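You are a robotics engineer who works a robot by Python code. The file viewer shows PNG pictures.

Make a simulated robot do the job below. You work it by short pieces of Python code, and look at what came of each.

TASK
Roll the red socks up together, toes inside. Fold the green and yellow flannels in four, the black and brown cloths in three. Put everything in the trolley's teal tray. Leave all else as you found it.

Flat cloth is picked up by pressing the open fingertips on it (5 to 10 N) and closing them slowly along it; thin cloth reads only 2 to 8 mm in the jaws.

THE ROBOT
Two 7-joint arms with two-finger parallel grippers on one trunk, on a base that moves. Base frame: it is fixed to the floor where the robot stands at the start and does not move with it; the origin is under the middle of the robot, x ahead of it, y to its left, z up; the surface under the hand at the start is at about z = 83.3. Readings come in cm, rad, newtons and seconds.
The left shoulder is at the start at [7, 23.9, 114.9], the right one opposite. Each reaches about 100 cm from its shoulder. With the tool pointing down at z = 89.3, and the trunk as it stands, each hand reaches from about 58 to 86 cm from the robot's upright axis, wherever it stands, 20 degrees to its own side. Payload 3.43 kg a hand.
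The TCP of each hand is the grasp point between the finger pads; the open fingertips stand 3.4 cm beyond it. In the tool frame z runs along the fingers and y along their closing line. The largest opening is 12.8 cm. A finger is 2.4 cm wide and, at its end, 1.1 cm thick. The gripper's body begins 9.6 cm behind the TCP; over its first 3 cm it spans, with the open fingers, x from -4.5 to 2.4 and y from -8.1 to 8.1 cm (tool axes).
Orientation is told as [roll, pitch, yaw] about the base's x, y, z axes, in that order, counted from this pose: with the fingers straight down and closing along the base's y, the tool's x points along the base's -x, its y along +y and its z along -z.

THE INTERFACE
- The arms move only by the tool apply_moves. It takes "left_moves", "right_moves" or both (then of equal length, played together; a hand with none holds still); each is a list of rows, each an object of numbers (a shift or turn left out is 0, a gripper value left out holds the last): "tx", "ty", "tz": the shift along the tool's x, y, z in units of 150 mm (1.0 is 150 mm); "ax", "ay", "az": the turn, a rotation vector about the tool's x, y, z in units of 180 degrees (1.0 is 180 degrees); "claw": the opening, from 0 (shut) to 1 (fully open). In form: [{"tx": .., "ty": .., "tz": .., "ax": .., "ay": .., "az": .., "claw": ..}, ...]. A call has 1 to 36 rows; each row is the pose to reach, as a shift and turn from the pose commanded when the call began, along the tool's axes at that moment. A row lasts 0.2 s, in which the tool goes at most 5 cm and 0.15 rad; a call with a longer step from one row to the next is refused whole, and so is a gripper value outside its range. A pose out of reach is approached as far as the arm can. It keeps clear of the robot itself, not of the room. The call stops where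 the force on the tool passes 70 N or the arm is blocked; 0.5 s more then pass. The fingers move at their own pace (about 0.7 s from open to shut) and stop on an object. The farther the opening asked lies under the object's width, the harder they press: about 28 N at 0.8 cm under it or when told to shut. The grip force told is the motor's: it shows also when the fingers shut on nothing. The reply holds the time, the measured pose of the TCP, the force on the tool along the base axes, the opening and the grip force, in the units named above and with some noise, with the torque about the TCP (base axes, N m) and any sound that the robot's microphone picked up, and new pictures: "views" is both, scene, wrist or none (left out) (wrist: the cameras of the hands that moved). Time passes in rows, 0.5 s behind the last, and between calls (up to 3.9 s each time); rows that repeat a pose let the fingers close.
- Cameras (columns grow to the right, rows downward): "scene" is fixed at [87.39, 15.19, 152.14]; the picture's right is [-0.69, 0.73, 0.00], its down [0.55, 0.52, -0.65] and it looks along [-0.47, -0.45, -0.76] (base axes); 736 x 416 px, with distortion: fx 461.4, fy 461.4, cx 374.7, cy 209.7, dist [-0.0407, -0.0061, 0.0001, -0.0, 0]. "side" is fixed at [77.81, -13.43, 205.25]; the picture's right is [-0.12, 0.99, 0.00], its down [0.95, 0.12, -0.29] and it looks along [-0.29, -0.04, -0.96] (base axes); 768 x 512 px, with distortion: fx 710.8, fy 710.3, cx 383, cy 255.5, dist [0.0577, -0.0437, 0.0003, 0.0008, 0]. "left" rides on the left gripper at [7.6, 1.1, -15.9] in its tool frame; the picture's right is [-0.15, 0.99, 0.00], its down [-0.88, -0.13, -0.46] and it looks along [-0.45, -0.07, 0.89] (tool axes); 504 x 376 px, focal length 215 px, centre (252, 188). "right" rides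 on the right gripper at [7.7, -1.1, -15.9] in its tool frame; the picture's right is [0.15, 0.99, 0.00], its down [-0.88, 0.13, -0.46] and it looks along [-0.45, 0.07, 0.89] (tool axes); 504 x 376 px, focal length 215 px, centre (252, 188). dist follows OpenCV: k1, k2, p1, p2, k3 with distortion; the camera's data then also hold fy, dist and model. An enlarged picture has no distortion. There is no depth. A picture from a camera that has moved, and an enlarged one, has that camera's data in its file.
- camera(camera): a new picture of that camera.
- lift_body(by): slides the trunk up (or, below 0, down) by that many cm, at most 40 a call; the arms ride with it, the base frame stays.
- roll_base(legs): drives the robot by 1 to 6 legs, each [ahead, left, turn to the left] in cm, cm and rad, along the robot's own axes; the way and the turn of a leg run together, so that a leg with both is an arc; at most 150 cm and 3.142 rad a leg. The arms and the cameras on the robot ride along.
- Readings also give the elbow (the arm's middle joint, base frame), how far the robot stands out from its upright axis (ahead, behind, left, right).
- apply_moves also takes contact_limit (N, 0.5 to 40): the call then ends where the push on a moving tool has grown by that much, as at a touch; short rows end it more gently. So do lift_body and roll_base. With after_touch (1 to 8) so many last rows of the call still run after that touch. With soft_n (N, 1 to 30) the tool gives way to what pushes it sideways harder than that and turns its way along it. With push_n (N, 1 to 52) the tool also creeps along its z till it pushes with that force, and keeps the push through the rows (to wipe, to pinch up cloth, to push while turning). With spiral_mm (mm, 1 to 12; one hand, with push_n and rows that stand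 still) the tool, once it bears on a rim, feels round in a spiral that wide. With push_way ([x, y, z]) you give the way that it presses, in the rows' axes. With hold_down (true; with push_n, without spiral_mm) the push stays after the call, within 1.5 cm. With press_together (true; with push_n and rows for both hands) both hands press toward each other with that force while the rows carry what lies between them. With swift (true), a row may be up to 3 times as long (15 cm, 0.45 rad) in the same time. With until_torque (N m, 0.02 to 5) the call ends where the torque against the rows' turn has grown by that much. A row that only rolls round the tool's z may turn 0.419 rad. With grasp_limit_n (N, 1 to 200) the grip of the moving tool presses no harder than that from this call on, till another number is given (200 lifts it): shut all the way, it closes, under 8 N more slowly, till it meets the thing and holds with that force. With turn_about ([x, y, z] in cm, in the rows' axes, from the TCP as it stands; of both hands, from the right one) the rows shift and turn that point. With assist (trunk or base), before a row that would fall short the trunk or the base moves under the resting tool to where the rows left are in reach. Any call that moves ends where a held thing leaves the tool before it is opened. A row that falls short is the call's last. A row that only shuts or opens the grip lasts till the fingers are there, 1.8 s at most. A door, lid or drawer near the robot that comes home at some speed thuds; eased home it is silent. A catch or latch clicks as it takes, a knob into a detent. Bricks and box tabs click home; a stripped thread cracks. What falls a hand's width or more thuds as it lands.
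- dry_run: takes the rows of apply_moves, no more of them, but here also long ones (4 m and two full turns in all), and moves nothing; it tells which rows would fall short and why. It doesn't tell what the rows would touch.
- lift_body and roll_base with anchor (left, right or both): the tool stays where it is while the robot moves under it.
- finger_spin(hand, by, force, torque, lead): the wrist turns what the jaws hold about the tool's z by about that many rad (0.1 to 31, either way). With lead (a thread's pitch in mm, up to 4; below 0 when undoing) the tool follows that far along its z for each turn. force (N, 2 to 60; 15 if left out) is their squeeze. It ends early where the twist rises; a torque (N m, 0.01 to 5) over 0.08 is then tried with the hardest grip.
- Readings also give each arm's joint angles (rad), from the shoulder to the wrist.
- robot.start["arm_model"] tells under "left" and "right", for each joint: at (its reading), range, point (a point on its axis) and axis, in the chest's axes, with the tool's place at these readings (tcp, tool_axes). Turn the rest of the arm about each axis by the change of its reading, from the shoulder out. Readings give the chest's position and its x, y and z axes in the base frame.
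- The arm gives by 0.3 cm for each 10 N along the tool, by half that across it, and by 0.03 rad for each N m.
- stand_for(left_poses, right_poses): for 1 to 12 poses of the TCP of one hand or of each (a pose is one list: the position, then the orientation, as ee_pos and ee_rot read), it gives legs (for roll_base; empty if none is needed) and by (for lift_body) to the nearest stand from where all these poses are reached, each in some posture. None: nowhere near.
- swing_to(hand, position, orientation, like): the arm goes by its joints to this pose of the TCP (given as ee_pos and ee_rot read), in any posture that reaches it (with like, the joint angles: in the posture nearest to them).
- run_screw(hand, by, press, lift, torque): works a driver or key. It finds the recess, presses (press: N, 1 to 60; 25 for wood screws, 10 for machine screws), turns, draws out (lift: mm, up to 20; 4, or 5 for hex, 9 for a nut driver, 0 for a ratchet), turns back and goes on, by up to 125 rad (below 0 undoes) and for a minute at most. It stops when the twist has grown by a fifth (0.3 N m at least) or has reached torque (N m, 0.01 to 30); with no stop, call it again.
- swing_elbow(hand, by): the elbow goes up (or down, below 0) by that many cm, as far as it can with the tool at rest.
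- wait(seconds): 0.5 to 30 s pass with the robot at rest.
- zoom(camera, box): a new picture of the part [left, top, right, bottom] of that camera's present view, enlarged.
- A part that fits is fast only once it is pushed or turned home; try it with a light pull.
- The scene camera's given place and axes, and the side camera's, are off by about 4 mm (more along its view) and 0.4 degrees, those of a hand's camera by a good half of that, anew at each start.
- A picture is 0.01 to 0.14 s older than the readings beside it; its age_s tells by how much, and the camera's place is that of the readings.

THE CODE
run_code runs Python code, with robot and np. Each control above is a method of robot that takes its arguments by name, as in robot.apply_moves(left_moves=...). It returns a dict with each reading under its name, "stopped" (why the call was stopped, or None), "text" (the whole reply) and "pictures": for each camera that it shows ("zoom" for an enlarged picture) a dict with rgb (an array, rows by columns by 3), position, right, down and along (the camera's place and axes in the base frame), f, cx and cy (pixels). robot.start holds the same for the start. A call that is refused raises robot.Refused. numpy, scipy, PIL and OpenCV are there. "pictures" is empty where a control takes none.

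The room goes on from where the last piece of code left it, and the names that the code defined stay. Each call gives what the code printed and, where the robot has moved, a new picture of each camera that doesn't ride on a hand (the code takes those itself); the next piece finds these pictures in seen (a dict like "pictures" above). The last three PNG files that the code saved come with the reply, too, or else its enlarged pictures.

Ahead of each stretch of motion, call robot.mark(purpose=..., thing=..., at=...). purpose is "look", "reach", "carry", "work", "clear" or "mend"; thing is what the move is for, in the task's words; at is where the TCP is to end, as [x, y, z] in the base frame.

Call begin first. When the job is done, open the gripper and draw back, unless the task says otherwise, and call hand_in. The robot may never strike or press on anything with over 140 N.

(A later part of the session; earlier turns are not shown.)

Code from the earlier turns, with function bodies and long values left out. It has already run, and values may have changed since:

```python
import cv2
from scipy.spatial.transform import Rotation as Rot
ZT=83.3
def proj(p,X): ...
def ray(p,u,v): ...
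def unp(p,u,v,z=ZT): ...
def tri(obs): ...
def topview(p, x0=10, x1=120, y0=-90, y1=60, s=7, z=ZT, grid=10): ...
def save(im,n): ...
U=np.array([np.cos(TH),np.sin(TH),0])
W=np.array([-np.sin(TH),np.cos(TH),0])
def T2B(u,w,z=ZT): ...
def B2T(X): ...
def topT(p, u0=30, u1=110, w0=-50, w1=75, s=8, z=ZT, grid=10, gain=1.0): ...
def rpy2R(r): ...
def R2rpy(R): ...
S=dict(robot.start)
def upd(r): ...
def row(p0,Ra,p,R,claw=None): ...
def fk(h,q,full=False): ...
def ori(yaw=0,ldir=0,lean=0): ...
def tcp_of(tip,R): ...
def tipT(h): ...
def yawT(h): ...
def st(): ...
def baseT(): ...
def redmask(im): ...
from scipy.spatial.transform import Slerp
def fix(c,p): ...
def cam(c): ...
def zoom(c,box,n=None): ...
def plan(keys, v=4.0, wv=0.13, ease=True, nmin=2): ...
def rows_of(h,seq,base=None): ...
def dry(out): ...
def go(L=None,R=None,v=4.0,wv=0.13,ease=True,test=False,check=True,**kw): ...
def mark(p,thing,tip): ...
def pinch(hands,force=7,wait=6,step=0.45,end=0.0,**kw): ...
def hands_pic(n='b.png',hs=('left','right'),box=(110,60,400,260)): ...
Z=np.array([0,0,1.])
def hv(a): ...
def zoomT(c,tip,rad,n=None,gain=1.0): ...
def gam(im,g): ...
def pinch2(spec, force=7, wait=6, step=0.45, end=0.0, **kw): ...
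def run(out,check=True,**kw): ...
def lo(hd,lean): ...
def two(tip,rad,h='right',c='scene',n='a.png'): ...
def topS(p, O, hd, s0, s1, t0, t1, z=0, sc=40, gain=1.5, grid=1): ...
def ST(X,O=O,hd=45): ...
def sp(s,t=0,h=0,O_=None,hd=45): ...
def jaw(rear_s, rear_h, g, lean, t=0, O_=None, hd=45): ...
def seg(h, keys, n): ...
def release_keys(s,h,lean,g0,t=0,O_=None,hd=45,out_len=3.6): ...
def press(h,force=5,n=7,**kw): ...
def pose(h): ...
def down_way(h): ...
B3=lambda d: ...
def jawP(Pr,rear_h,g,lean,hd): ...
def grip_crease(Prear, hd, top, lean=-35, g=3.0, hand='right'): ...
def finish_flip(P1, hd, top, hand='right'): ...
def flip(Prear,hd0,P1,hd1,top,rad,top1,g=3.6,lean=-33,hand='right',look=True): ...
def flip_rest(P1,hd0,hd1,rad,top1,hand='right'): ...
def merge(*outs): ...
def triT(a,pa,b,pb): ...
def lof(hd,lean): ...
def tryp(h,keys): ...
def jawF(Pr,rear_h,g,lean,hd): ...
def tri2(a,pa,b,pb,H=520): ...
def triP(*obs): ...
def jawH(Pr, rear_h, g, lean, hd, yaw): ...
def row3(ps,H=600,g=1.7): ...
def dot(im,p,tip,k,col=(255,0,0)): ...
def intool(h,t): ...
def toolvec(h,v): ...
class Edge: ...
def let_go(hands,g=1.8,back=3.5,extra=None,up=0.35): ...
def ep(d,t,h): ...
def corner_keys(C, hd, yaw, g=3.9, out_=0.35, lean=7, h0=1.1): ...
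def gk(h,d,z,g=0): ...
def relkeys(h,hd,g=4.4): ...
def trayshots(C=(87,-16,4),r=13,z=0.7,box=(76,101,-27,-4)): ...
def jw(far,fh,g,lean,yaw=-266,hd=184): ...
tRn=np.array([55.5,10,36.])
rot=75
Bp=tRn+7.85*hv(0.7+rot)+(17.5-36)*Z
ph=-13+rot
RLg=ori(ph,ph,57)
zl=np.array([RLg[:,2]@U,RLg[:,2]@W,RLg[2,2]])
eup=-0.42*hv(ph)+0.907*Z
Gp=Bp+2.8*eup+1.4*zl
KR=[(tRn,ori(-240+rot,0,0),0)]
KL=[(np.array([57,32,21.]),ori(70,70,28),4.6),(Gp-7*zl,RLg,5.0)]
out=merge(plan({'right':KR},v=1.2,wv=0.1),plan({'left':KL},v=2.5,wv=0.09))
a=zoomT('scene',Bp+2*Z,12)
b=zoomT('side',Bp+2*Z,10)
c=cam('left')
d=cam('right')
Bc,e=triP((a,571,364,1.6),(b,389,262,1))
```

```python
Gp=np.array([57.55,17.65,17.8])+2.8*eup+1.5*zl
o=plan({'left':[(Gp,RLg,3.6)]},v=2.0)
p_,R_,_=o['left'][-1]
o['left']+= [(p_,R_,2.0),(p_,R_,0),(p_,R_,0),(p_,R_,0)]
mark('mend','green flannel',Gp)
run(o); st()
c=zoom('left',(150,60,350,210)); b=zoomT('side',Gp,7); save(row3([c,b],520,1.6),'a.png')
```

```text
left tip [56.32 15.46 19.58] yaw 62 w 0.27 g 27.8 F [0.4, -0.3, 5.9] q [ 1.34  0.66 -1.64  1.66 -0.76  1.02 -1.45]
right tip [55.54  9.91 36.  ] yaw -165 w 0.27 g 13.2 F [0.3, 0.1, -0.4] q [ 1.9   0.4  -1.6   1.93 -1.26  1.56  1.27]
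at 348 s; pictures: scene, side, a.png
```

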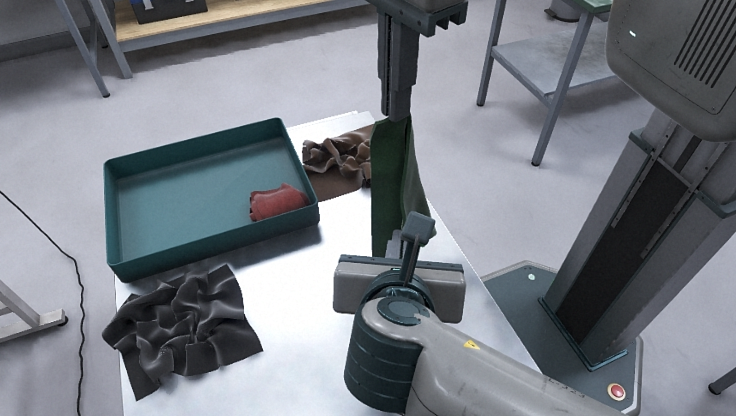

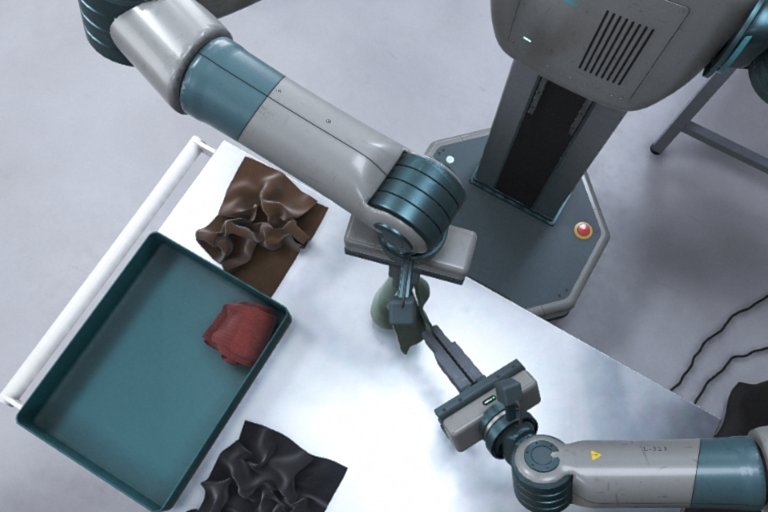

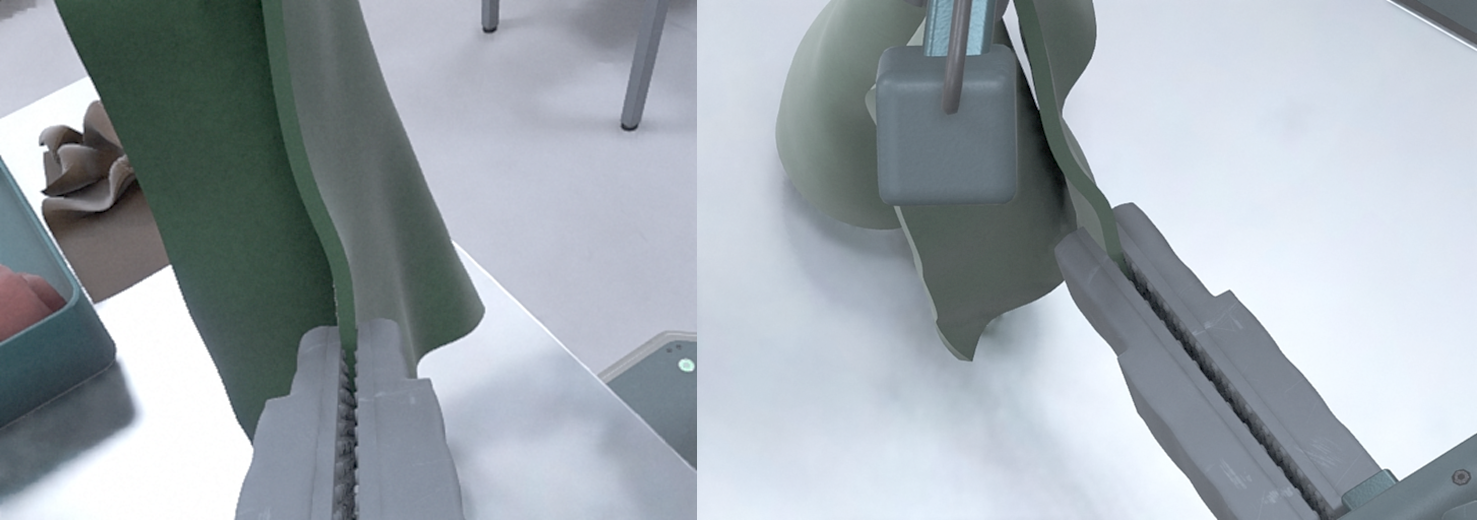

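```python
E=Edge((56.5,15),45,8.8,{'left':1.5,'right':0.5},{'left':ori(135,135,8),'right':ori(-225,315,8)})
tl,tr=tipT('left'),tipT('right'); c0=(tl+tr)/2; r0=tl-tr
c1=ep(-3.5,0,28.2); r1=17.6*hv(135)-1.0*Z
KL=[];KR=[]
sl=Slerp([0,1],Rot.from_matrix(np.array([pose('left')[1],E.Rh['left']]))); sr=Slerp([0,1],Rot.from_matrix(np.array([pose('right')[1],E.Rh['right']])))
for f in(0.25,0.5,0.75,1):
    r=r0*(1-f)+r1*f; r=r/np.linalg.norm(r)*(17.0 if f<1 else 17.6); c=c0*(1-f)+c1*f+Z*2.0*np.sin(np.pi*f)
    KL.append((c+r/2,sl(f).as_matrix(),0)); KR.append((c-r/2,sr(f).as_matrix(),0))
mark('mend','green flannel',KR[-1][0])
out=plan({'left':KL,'right':KR},v=2.2,wv=0.11); print(len(out['left']),dry(out))
run(out); st()
a=zoomT('scene',ep(-3,0,15),22); b=zoomT('side',ep(-3,0,15),18); save(row3([a,b],600,1.6),'a.png'); hands_pic()
```

```text
16 every row is in reach
left tip [47.88 18.67 27.61] yaw 135 w 0.27 g 28.3 F [-0.2, 0.2, 0.3] q [ 2.25  0.31 -2.18  2.33 -1.42  0.83  1.02]
right tip [60.27  6.38 28.7 ] yaw 135 w 0.27 g 13.7 F [-0.1, 0.3, -0.3] q [ 1.81  0.5  -1.76  1.82 -1.26  1.38  2.05]
at 354 s; pictures: scene, side, a.png, b.png
```

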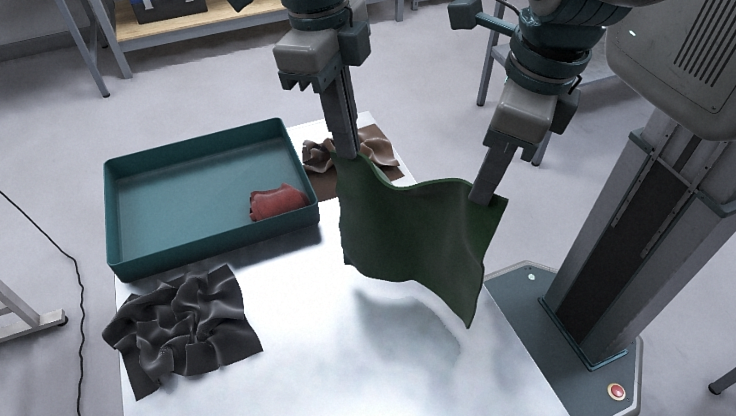

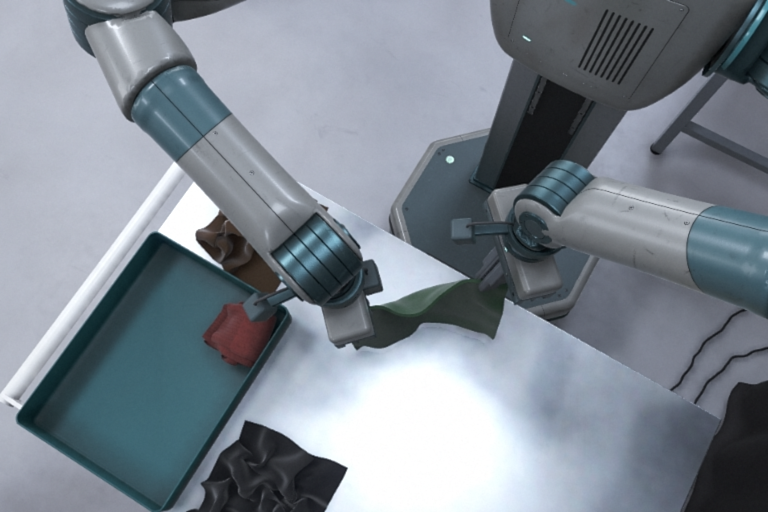

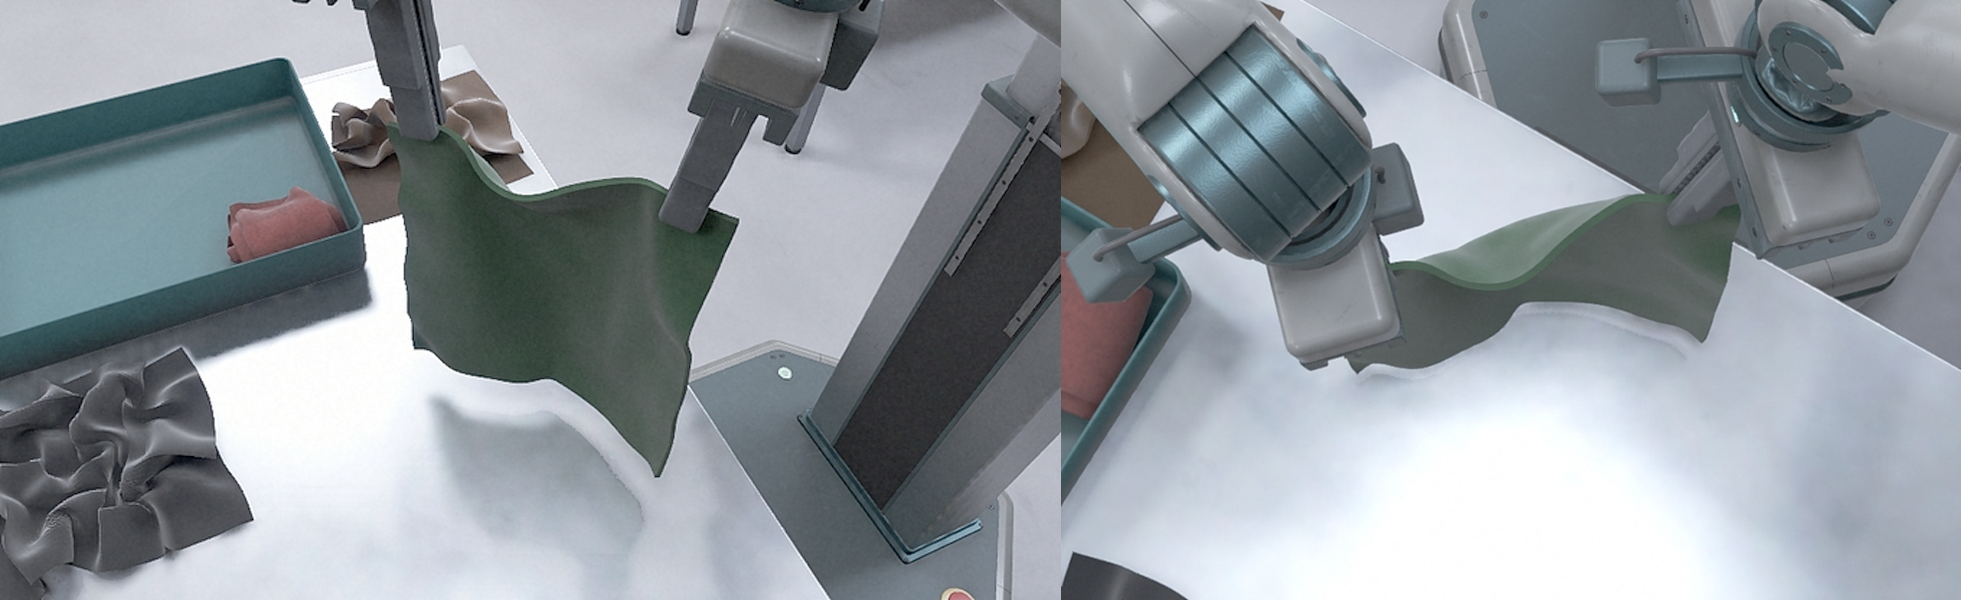

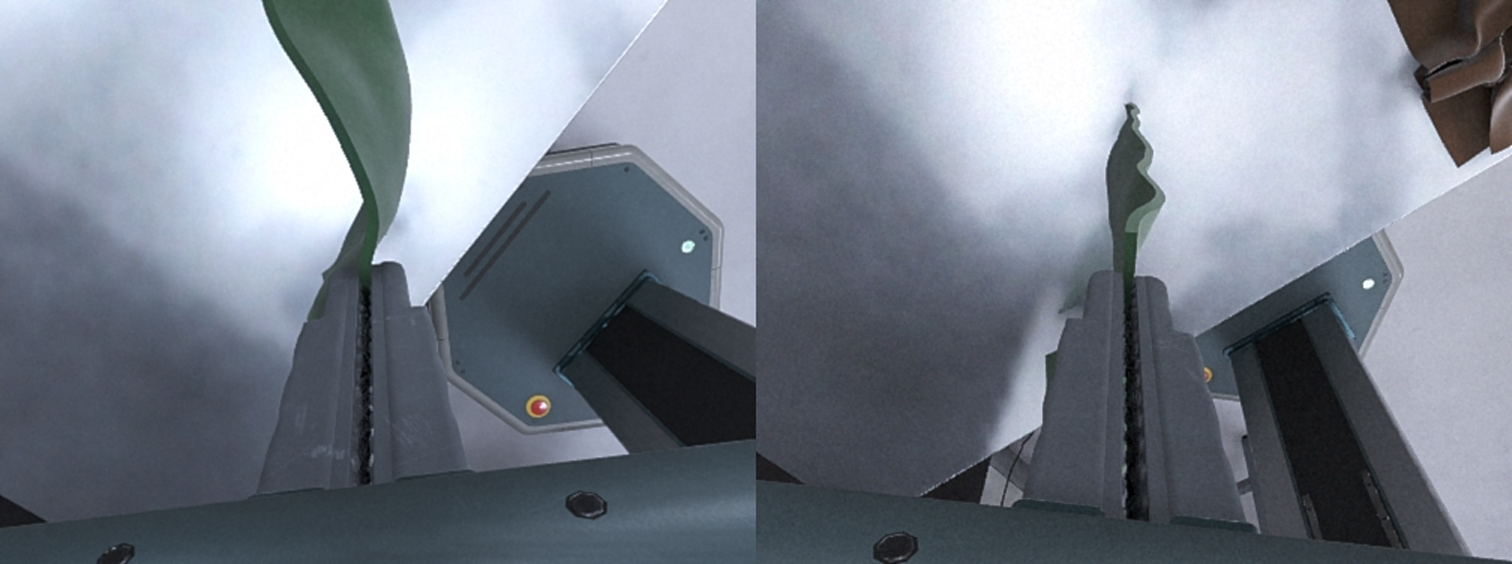

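```python
E.half=9.35
P1s=[(-2.0,25.9,0,0),(2.5,24.0,0,0),(7.5,22.0,0,0),(11.5,17.3,0,0),(13.8,12.6,0,0)]
ks=E.keys(P1s)
mark('work','green flannel',ks['right'][-1][0])
out=plan(ks,v=1.8); print(len(out['left']),dry(out))
run(out); st()
def tableshots(E,z=0.3,d0=-6,d1=20,r=20):
    a=zoomT('scene',ep(6,0,4),r); p=zoomT('side',ep(6,0,0),r+2); save(gam(cv2.resize(a['rgb'],None,fx=1.5,fy=1.5,interpolation=cv2.INTER_CUBIC),1.6),'a.png')
    pl=cam('left'); pr=cam('right')
    save(np.hstack([topS(x,E.F0,E.hd,d0,d1,-18,18,z,22,1.8) for x in(p,pl,pr)]),'b.png'); return a,p,pl,pr
a,p,pl,pr=tableshots(E)
```

```text
16 every row is in reach
left tip [59.55 31.52 11.13] yaw 135 w 0.27 g 28.4 F [-0.8, 0.4, 0.4] q [ 1.75  0.66 -2.16  2.04 -1.76  0.97  0.62]
right tip [72.86 18.21 12.04] yaw 135 w 0.27 g 13.6 F [-0.5, 0.2, -0.1] q [ 1.52  0.09 -1.81  1.1  -1.36  1.29  1.76]
at 359 s; pictures: scene, side, a.png, b.png
```

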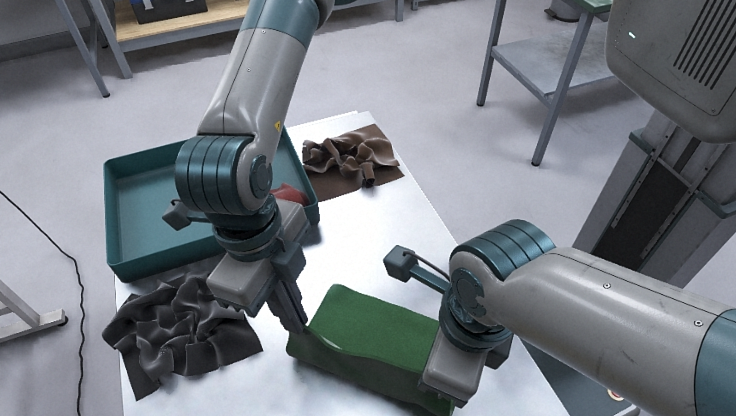

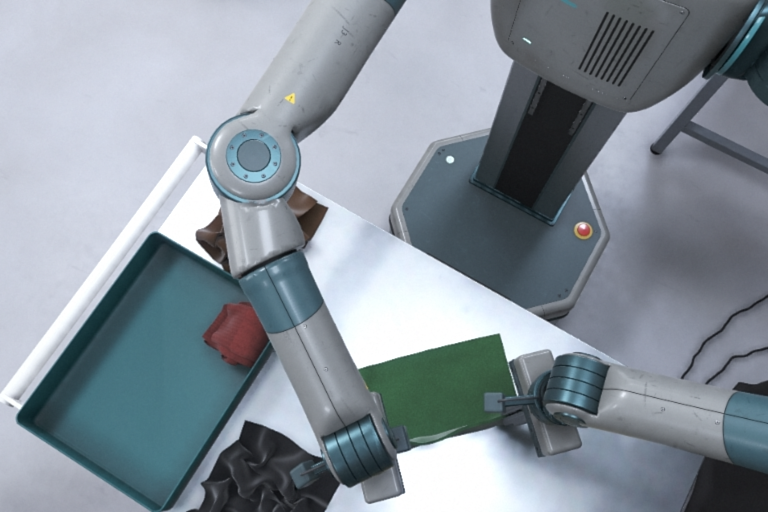

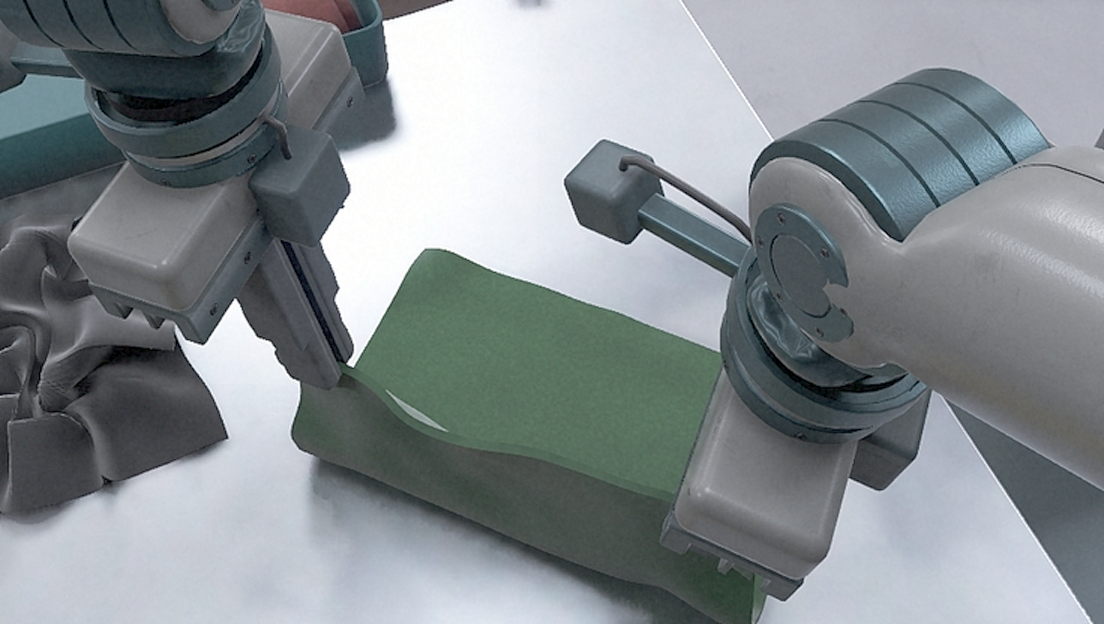

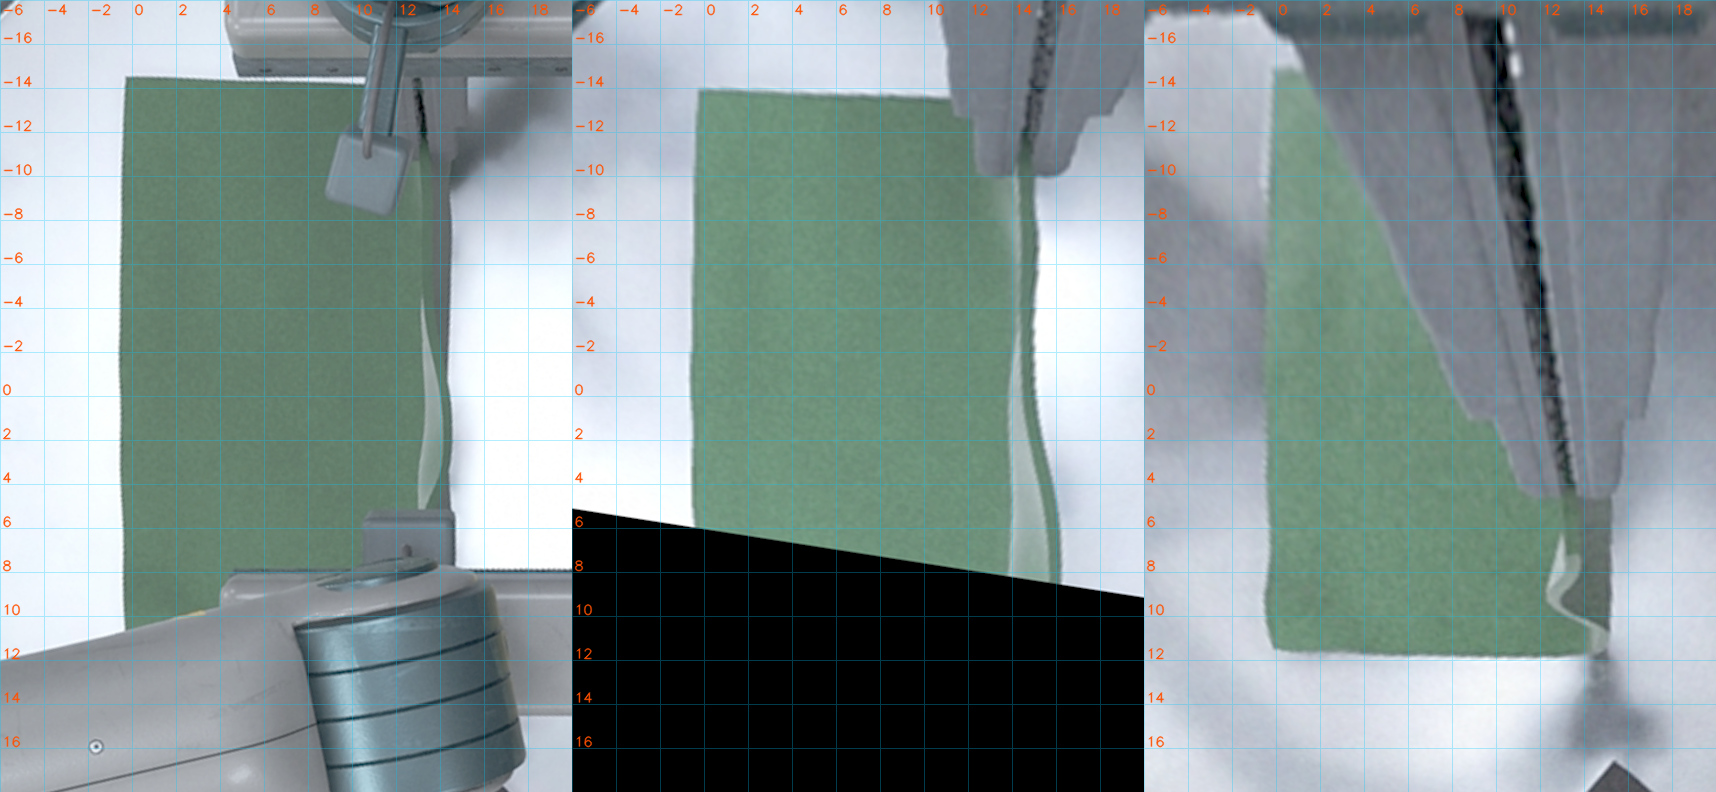

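```python
P2s=[(10.0,12.7,12,4,0,0,0.3),(5.5,10.8,38,12,0,0,0.7),(1.7,6.9,62,19,0,0,1.0),(-0.2,2.8,80,23,0,0,1.1)]
ks=E.keys(P2s)
mark('work','green flannel',ks['right'][-1][0])
out=plan(ks,v=1.8); print(len(out['left']),dry(out))
run(out); st()
a,p,pl,pr=tableshots(E,z=1.5)
```

```text
12 every row is in reach
left tip [50.15 23.17  2.56] yaw 135 w 0.27 g 27.9 F [-0.2, 0.6, -0.4] q [ 1.49  0.2  -2.25  2.21 -2.31  1.47  1.43]
right tip [62.57  9.25  2.82] yaw 135 w 0.27 g 13.8 F [-0.8, 0.1, -0.1] q [ 1.39  0.56 -1.95  1.85 -2.04  0.76  2.24]
at 363 s; pictures: scene, side, a.png, b.png
```

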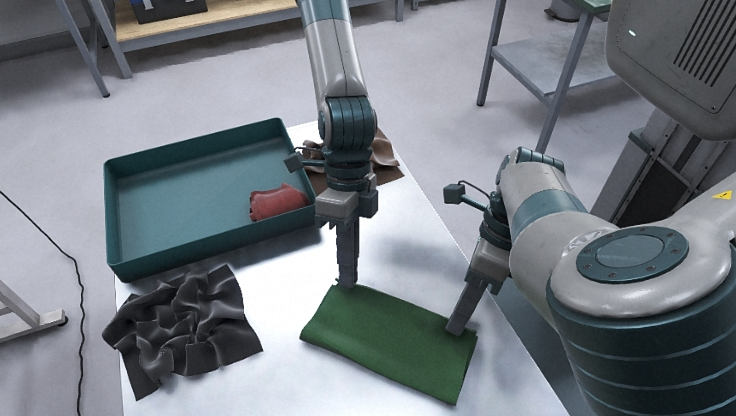

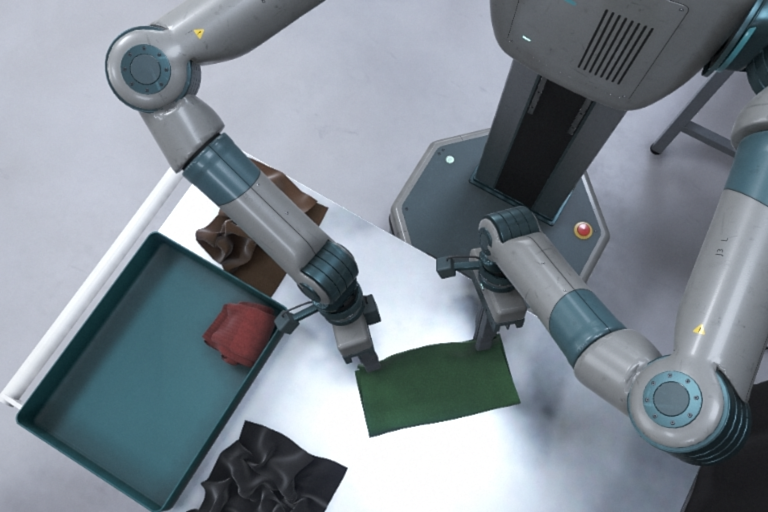

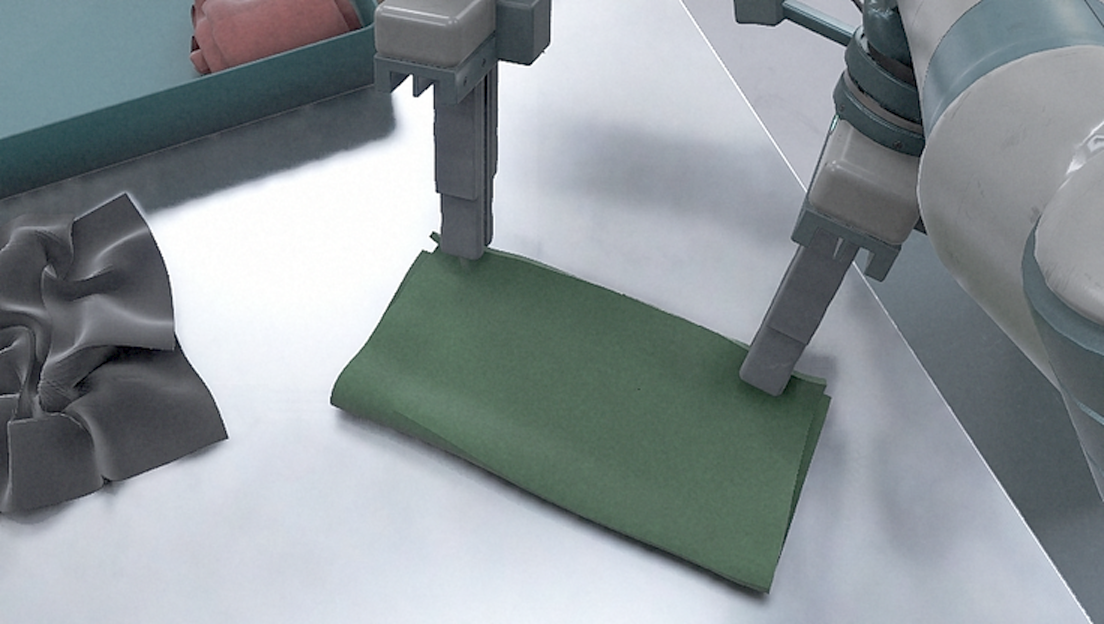

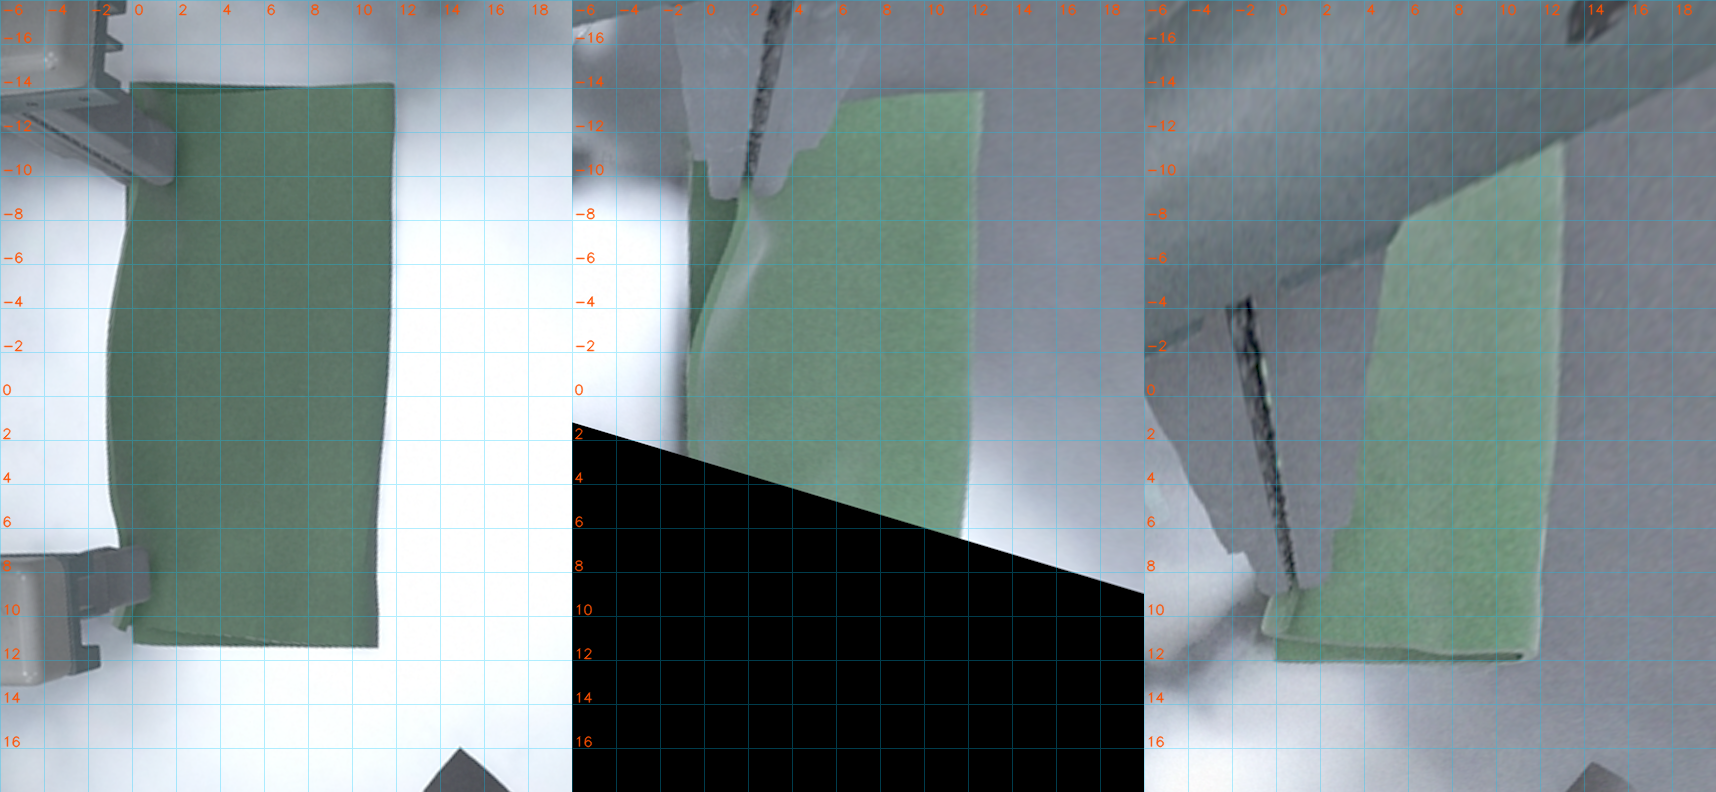

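```python
ks=E.keys([(0.35,1.55,80,23,0,0.35,1.1)])
mark('work','green flannel',ks['right'][-1][0])
go(L=ks['left'],R=ks['right'],v=0.8)
def edge_release(hands,hd,g=2.6,back=2.0,up=3.0):
    out={}
    for h in hands:
        t=tipT(h); R=pose(h)[1]; yv=toolvec(h,[0,1,0]); yv=yv*np.sign(yv@hv(hd)); w0=S[h+'_gripper_width']
        # far finger keeps its place along hd, near finger keeps its height
        c=t-hv(hd)*(yv@hv(hd))*(g-w0)/2+Z*abs(yv[2])*(g-w0)/2
        out[h]=seg(h,[(t,R,w0),(c,R,g),(c-back*hv(hd)+0.5*Z,R,g),(c-(back+0.5)*hv(hd)+up*Z,R,g)],[3,2,1])
    return out
mark('clear','green flannel',tipT('right')-3.5*hv(45)+3.5*Z)
run(edge_release(('left','right'),45)); st()
a,p,pl,pr=tableshots(E,z=0.6)
```

```text
left tip [47.61 21.4   4.76] yaw 135 w 2.57 g 0.0 F [-0.2, 0.6, -1.5] q [ 1.48  0.16 -2.19  2.28 -2.27  1.56  1.48]
right tip [60.66  7.    4.87] yaw 135 w 2.59 g 0.1 F [-0.2, 0.0, -0.6] q [ 1.41  0.64 -1.95  1.96 -2.06  0.79  2.27]
at 366 s; pictures: scene, side, a.png, b.png
```

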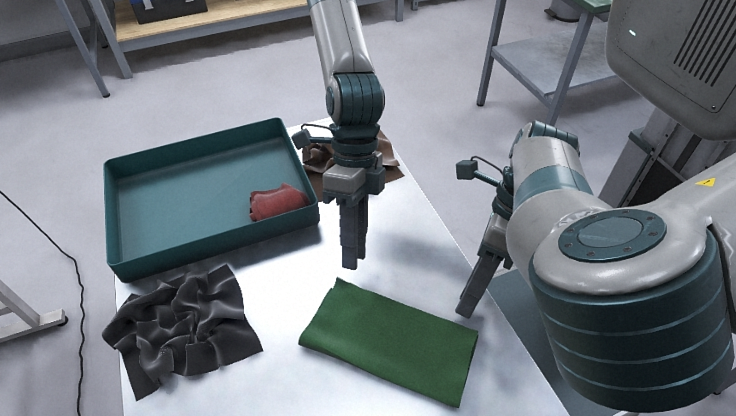

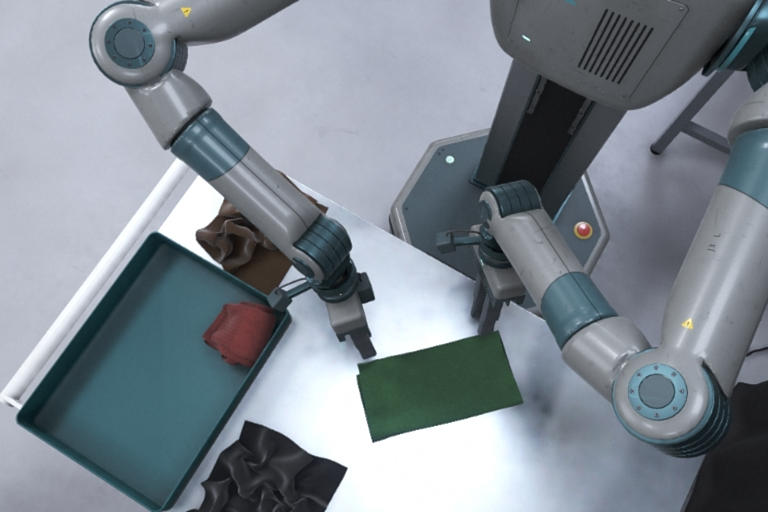

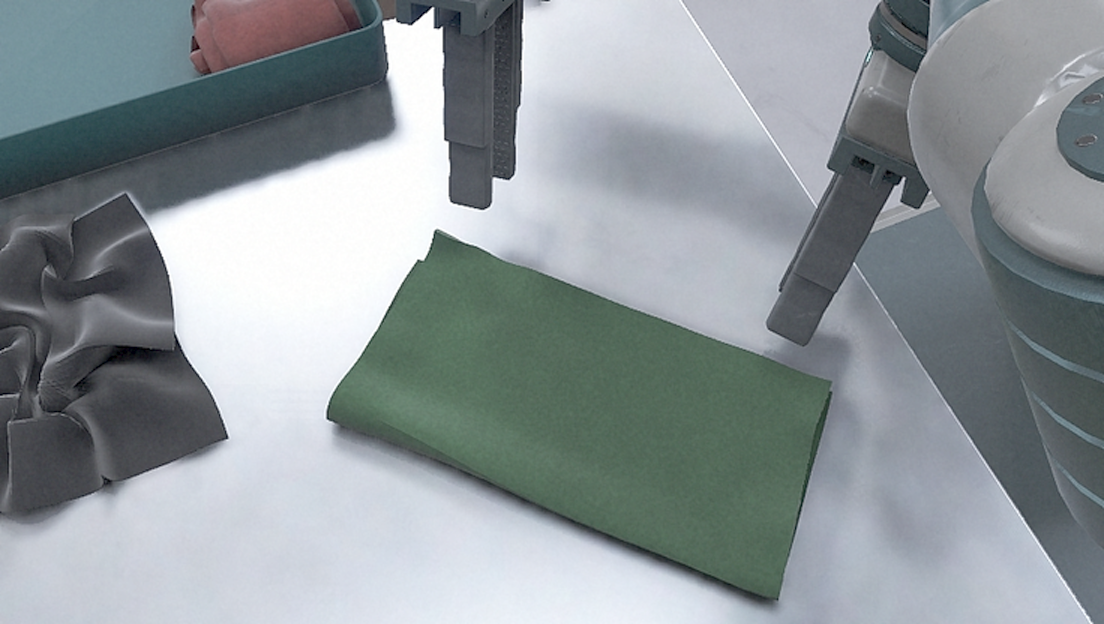

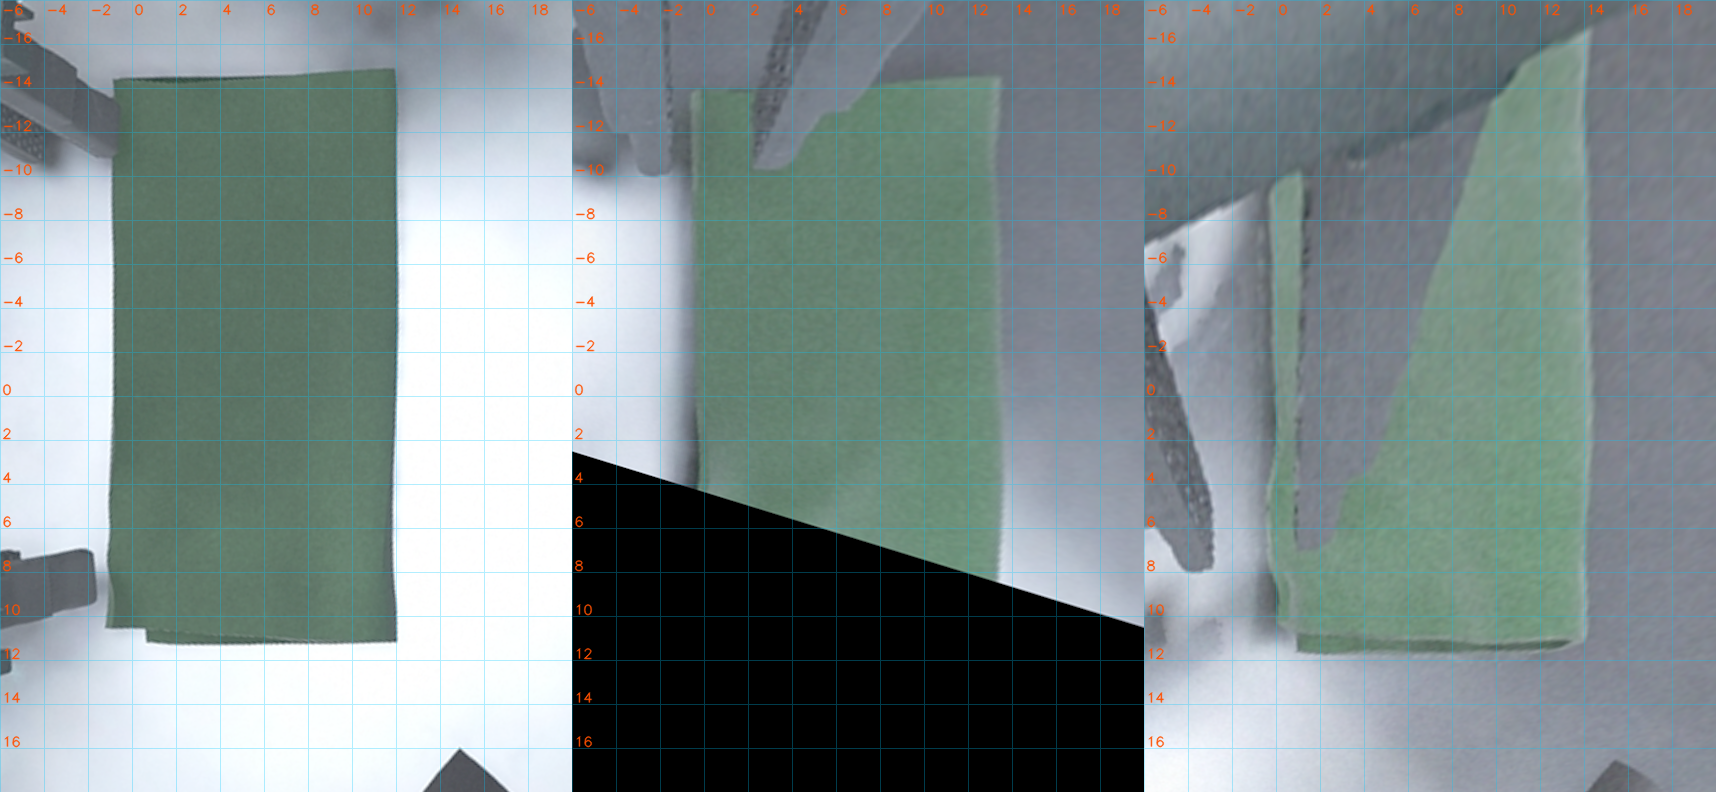

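```python
Pm=ep(5.7,-1.8,0); print(Pm)
Rm=ori(-135,0,0)
oL=plan({'left':[(np.array([50,30,10.]),ori(135,180,15),3.0),(np.array([61,45,12.]),ori(133,223,7),3.9)]},v=4.0)
oR=plan({'right':[(np.array([61,10,6.5]),ori(-200,250,15),3.8),(Pm+5.0*Z-0.8*hv(45),ori(-142,250,2),6.4),(Pm+1.7*Z,Rm,6.6)]},v=2.2,wv=0.13)
out=merge(oL,oR); print(len(out['left']),dry(out))
mark('reach','green flannel',Pm+1.7*Z)
run(out); st()
```

```text
[59.26 20.3   0.  ]
15 every row is in reach
left tip [60.93 45.08 11.82] yaw 133 w 3.86 g 0.0 F [-0.3, 0.3, -0.4] q [ 1.78  0.84 -2.19  1.99 -1.76  1.13  0.36]
right tip [59.17 20.32  1.66] yaw -135 w 6.59 g 0.2 F [0.2, 0.2, 0.0] q [ 1.51  0.04 -2.09  1.54 -1.62  1.04  0.75]
at 370 s; pictures: scene, side
```

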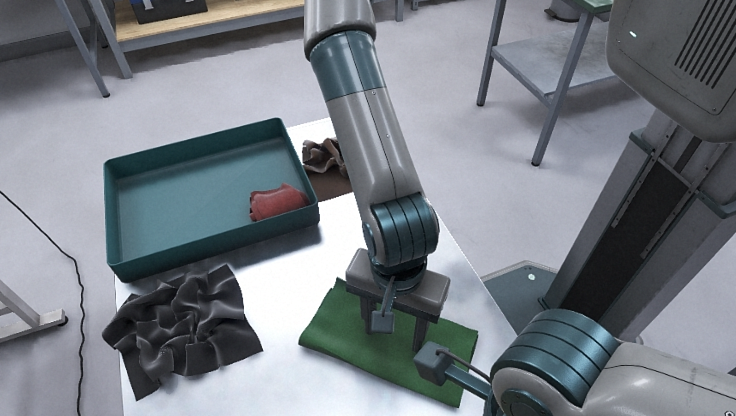

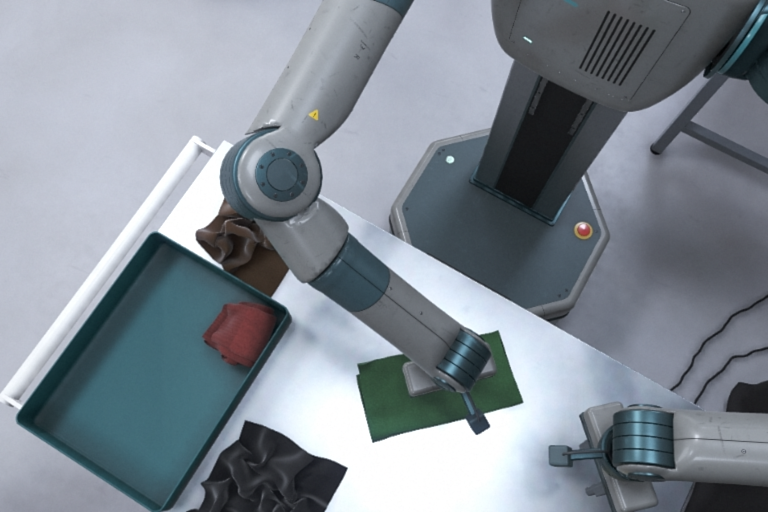

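```python
mark('work','green flannel',Pm+0.4*Z)
pinch(['right'],force=8,wait=5,step=0.5); PRESSED={'right':8}
st()
a=zoomT('scene',Pm,15); b=zoomT('side',Pm,15); save(row3([a,b],560,1.6),'a.png'); z=zoom('right',(110,40,400,260)); save(gam(cv2.resize(z['rgb'],None,fx=1.6,fy=1.6),1.6),'b.png')
```

```text
left tip [60.91 45.08 11.85] yaw 133 w 3.86 g 0.2 F [-0.1, 0.5, -0.7] q [ 1.78  0.84 -2.19  1.99 -1.76  1.13  0.36]
right tip [59.15 20.33  0.48] yaw -135 w 1.11 g 27.9 F [0.9, -0.1, 8.2] q [ 1.5   0.03 -2.1   1.53 -1.64  1.04  0.75]
at 377 s; pictures: scene, side, a.png, b.png
```

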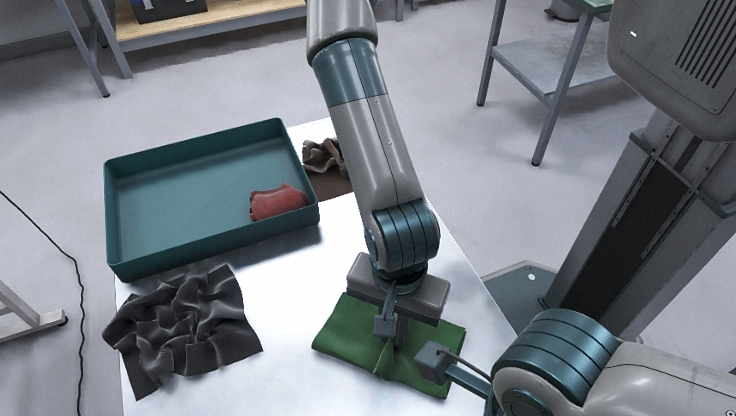

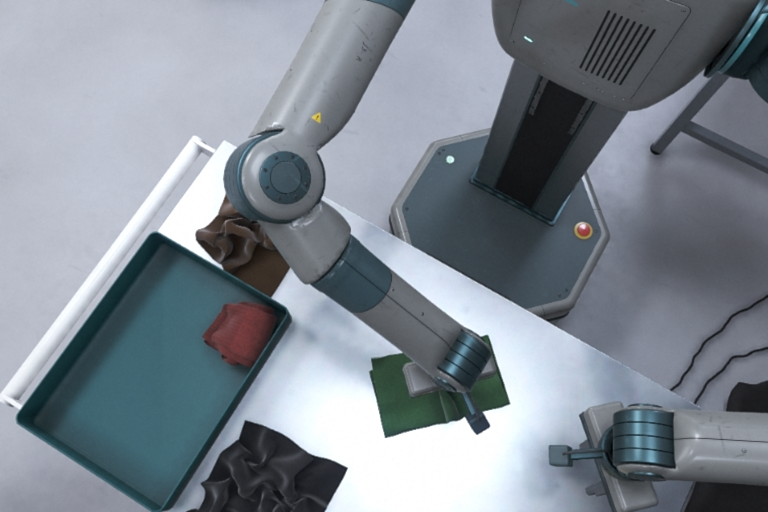

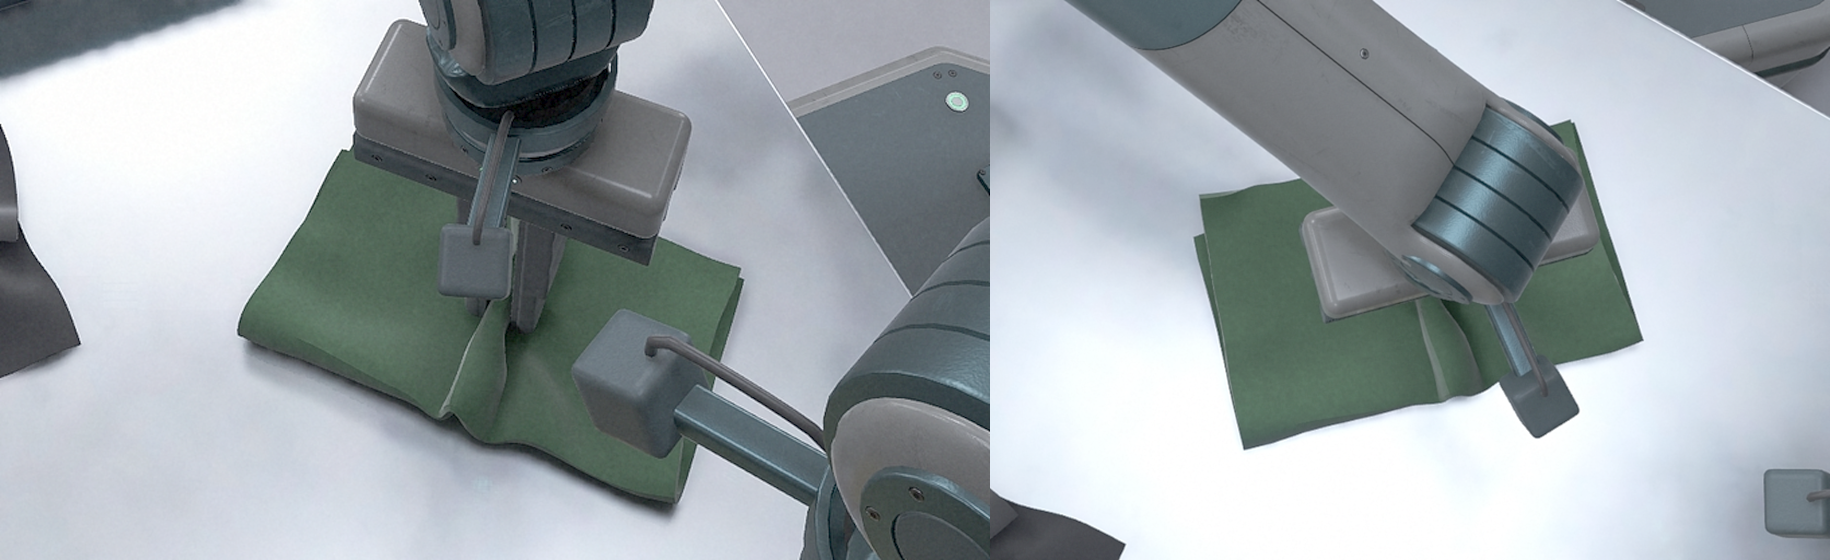

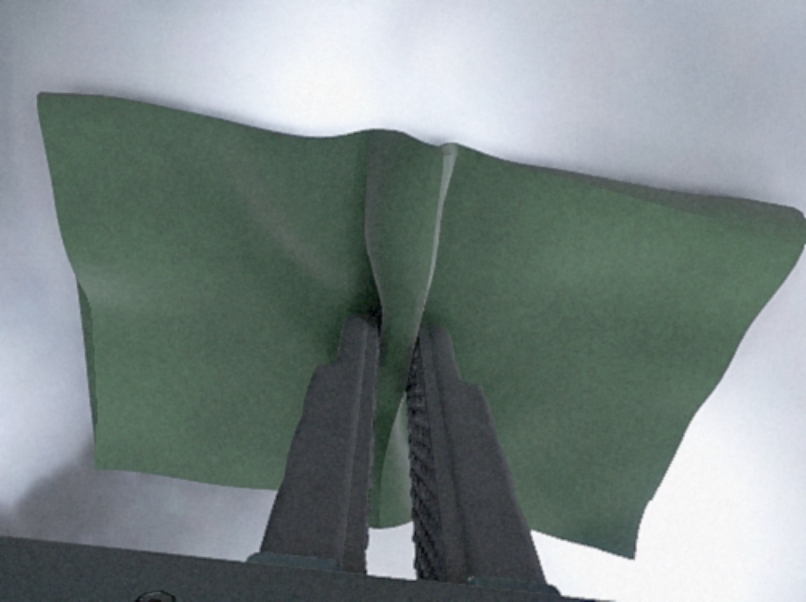

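```python
K=[(Pm+np.array([0.3,-0.4,7.]),Rm,0),(np.array([61.5,17,15.]),ori(-128,180,1),0),(np.array([73,1,19.]),ori(-108,180,8),0),(np.array([88,-15.3,16.5]),ori(-90,180,18),0)]
out=plan({'right':K},v=[2.0,2.8,3.2,3.0],wv=0.11); print(len(out['right']),dry(out))
mark('carry','green flannel',K[-1][0])
run(out); PRESSED={}; st()
a,b,c=trayshots((89,-15,11),12,7,(76,101,-29,-4))
```

```text
22 every row is in reach
left tip [60.92 45.02 11.87] yaw 133 w 3.86 g 0.1 F [0.0, 0.4, -0.5] q [ 1.79  0.84 -2.19  1.99 -1.76  1.13  0.36]
right tip [ 87.95 -15.53  16.2 ] yaw -90 w 0.81 g 26.9 F [-0.1, -0.2, -0.5] q [ 1.66  0.55 -1.99  1.15 -1.53  1.   -0.93]
at 382 s; pictures: scene, side, a.png, b.png
```

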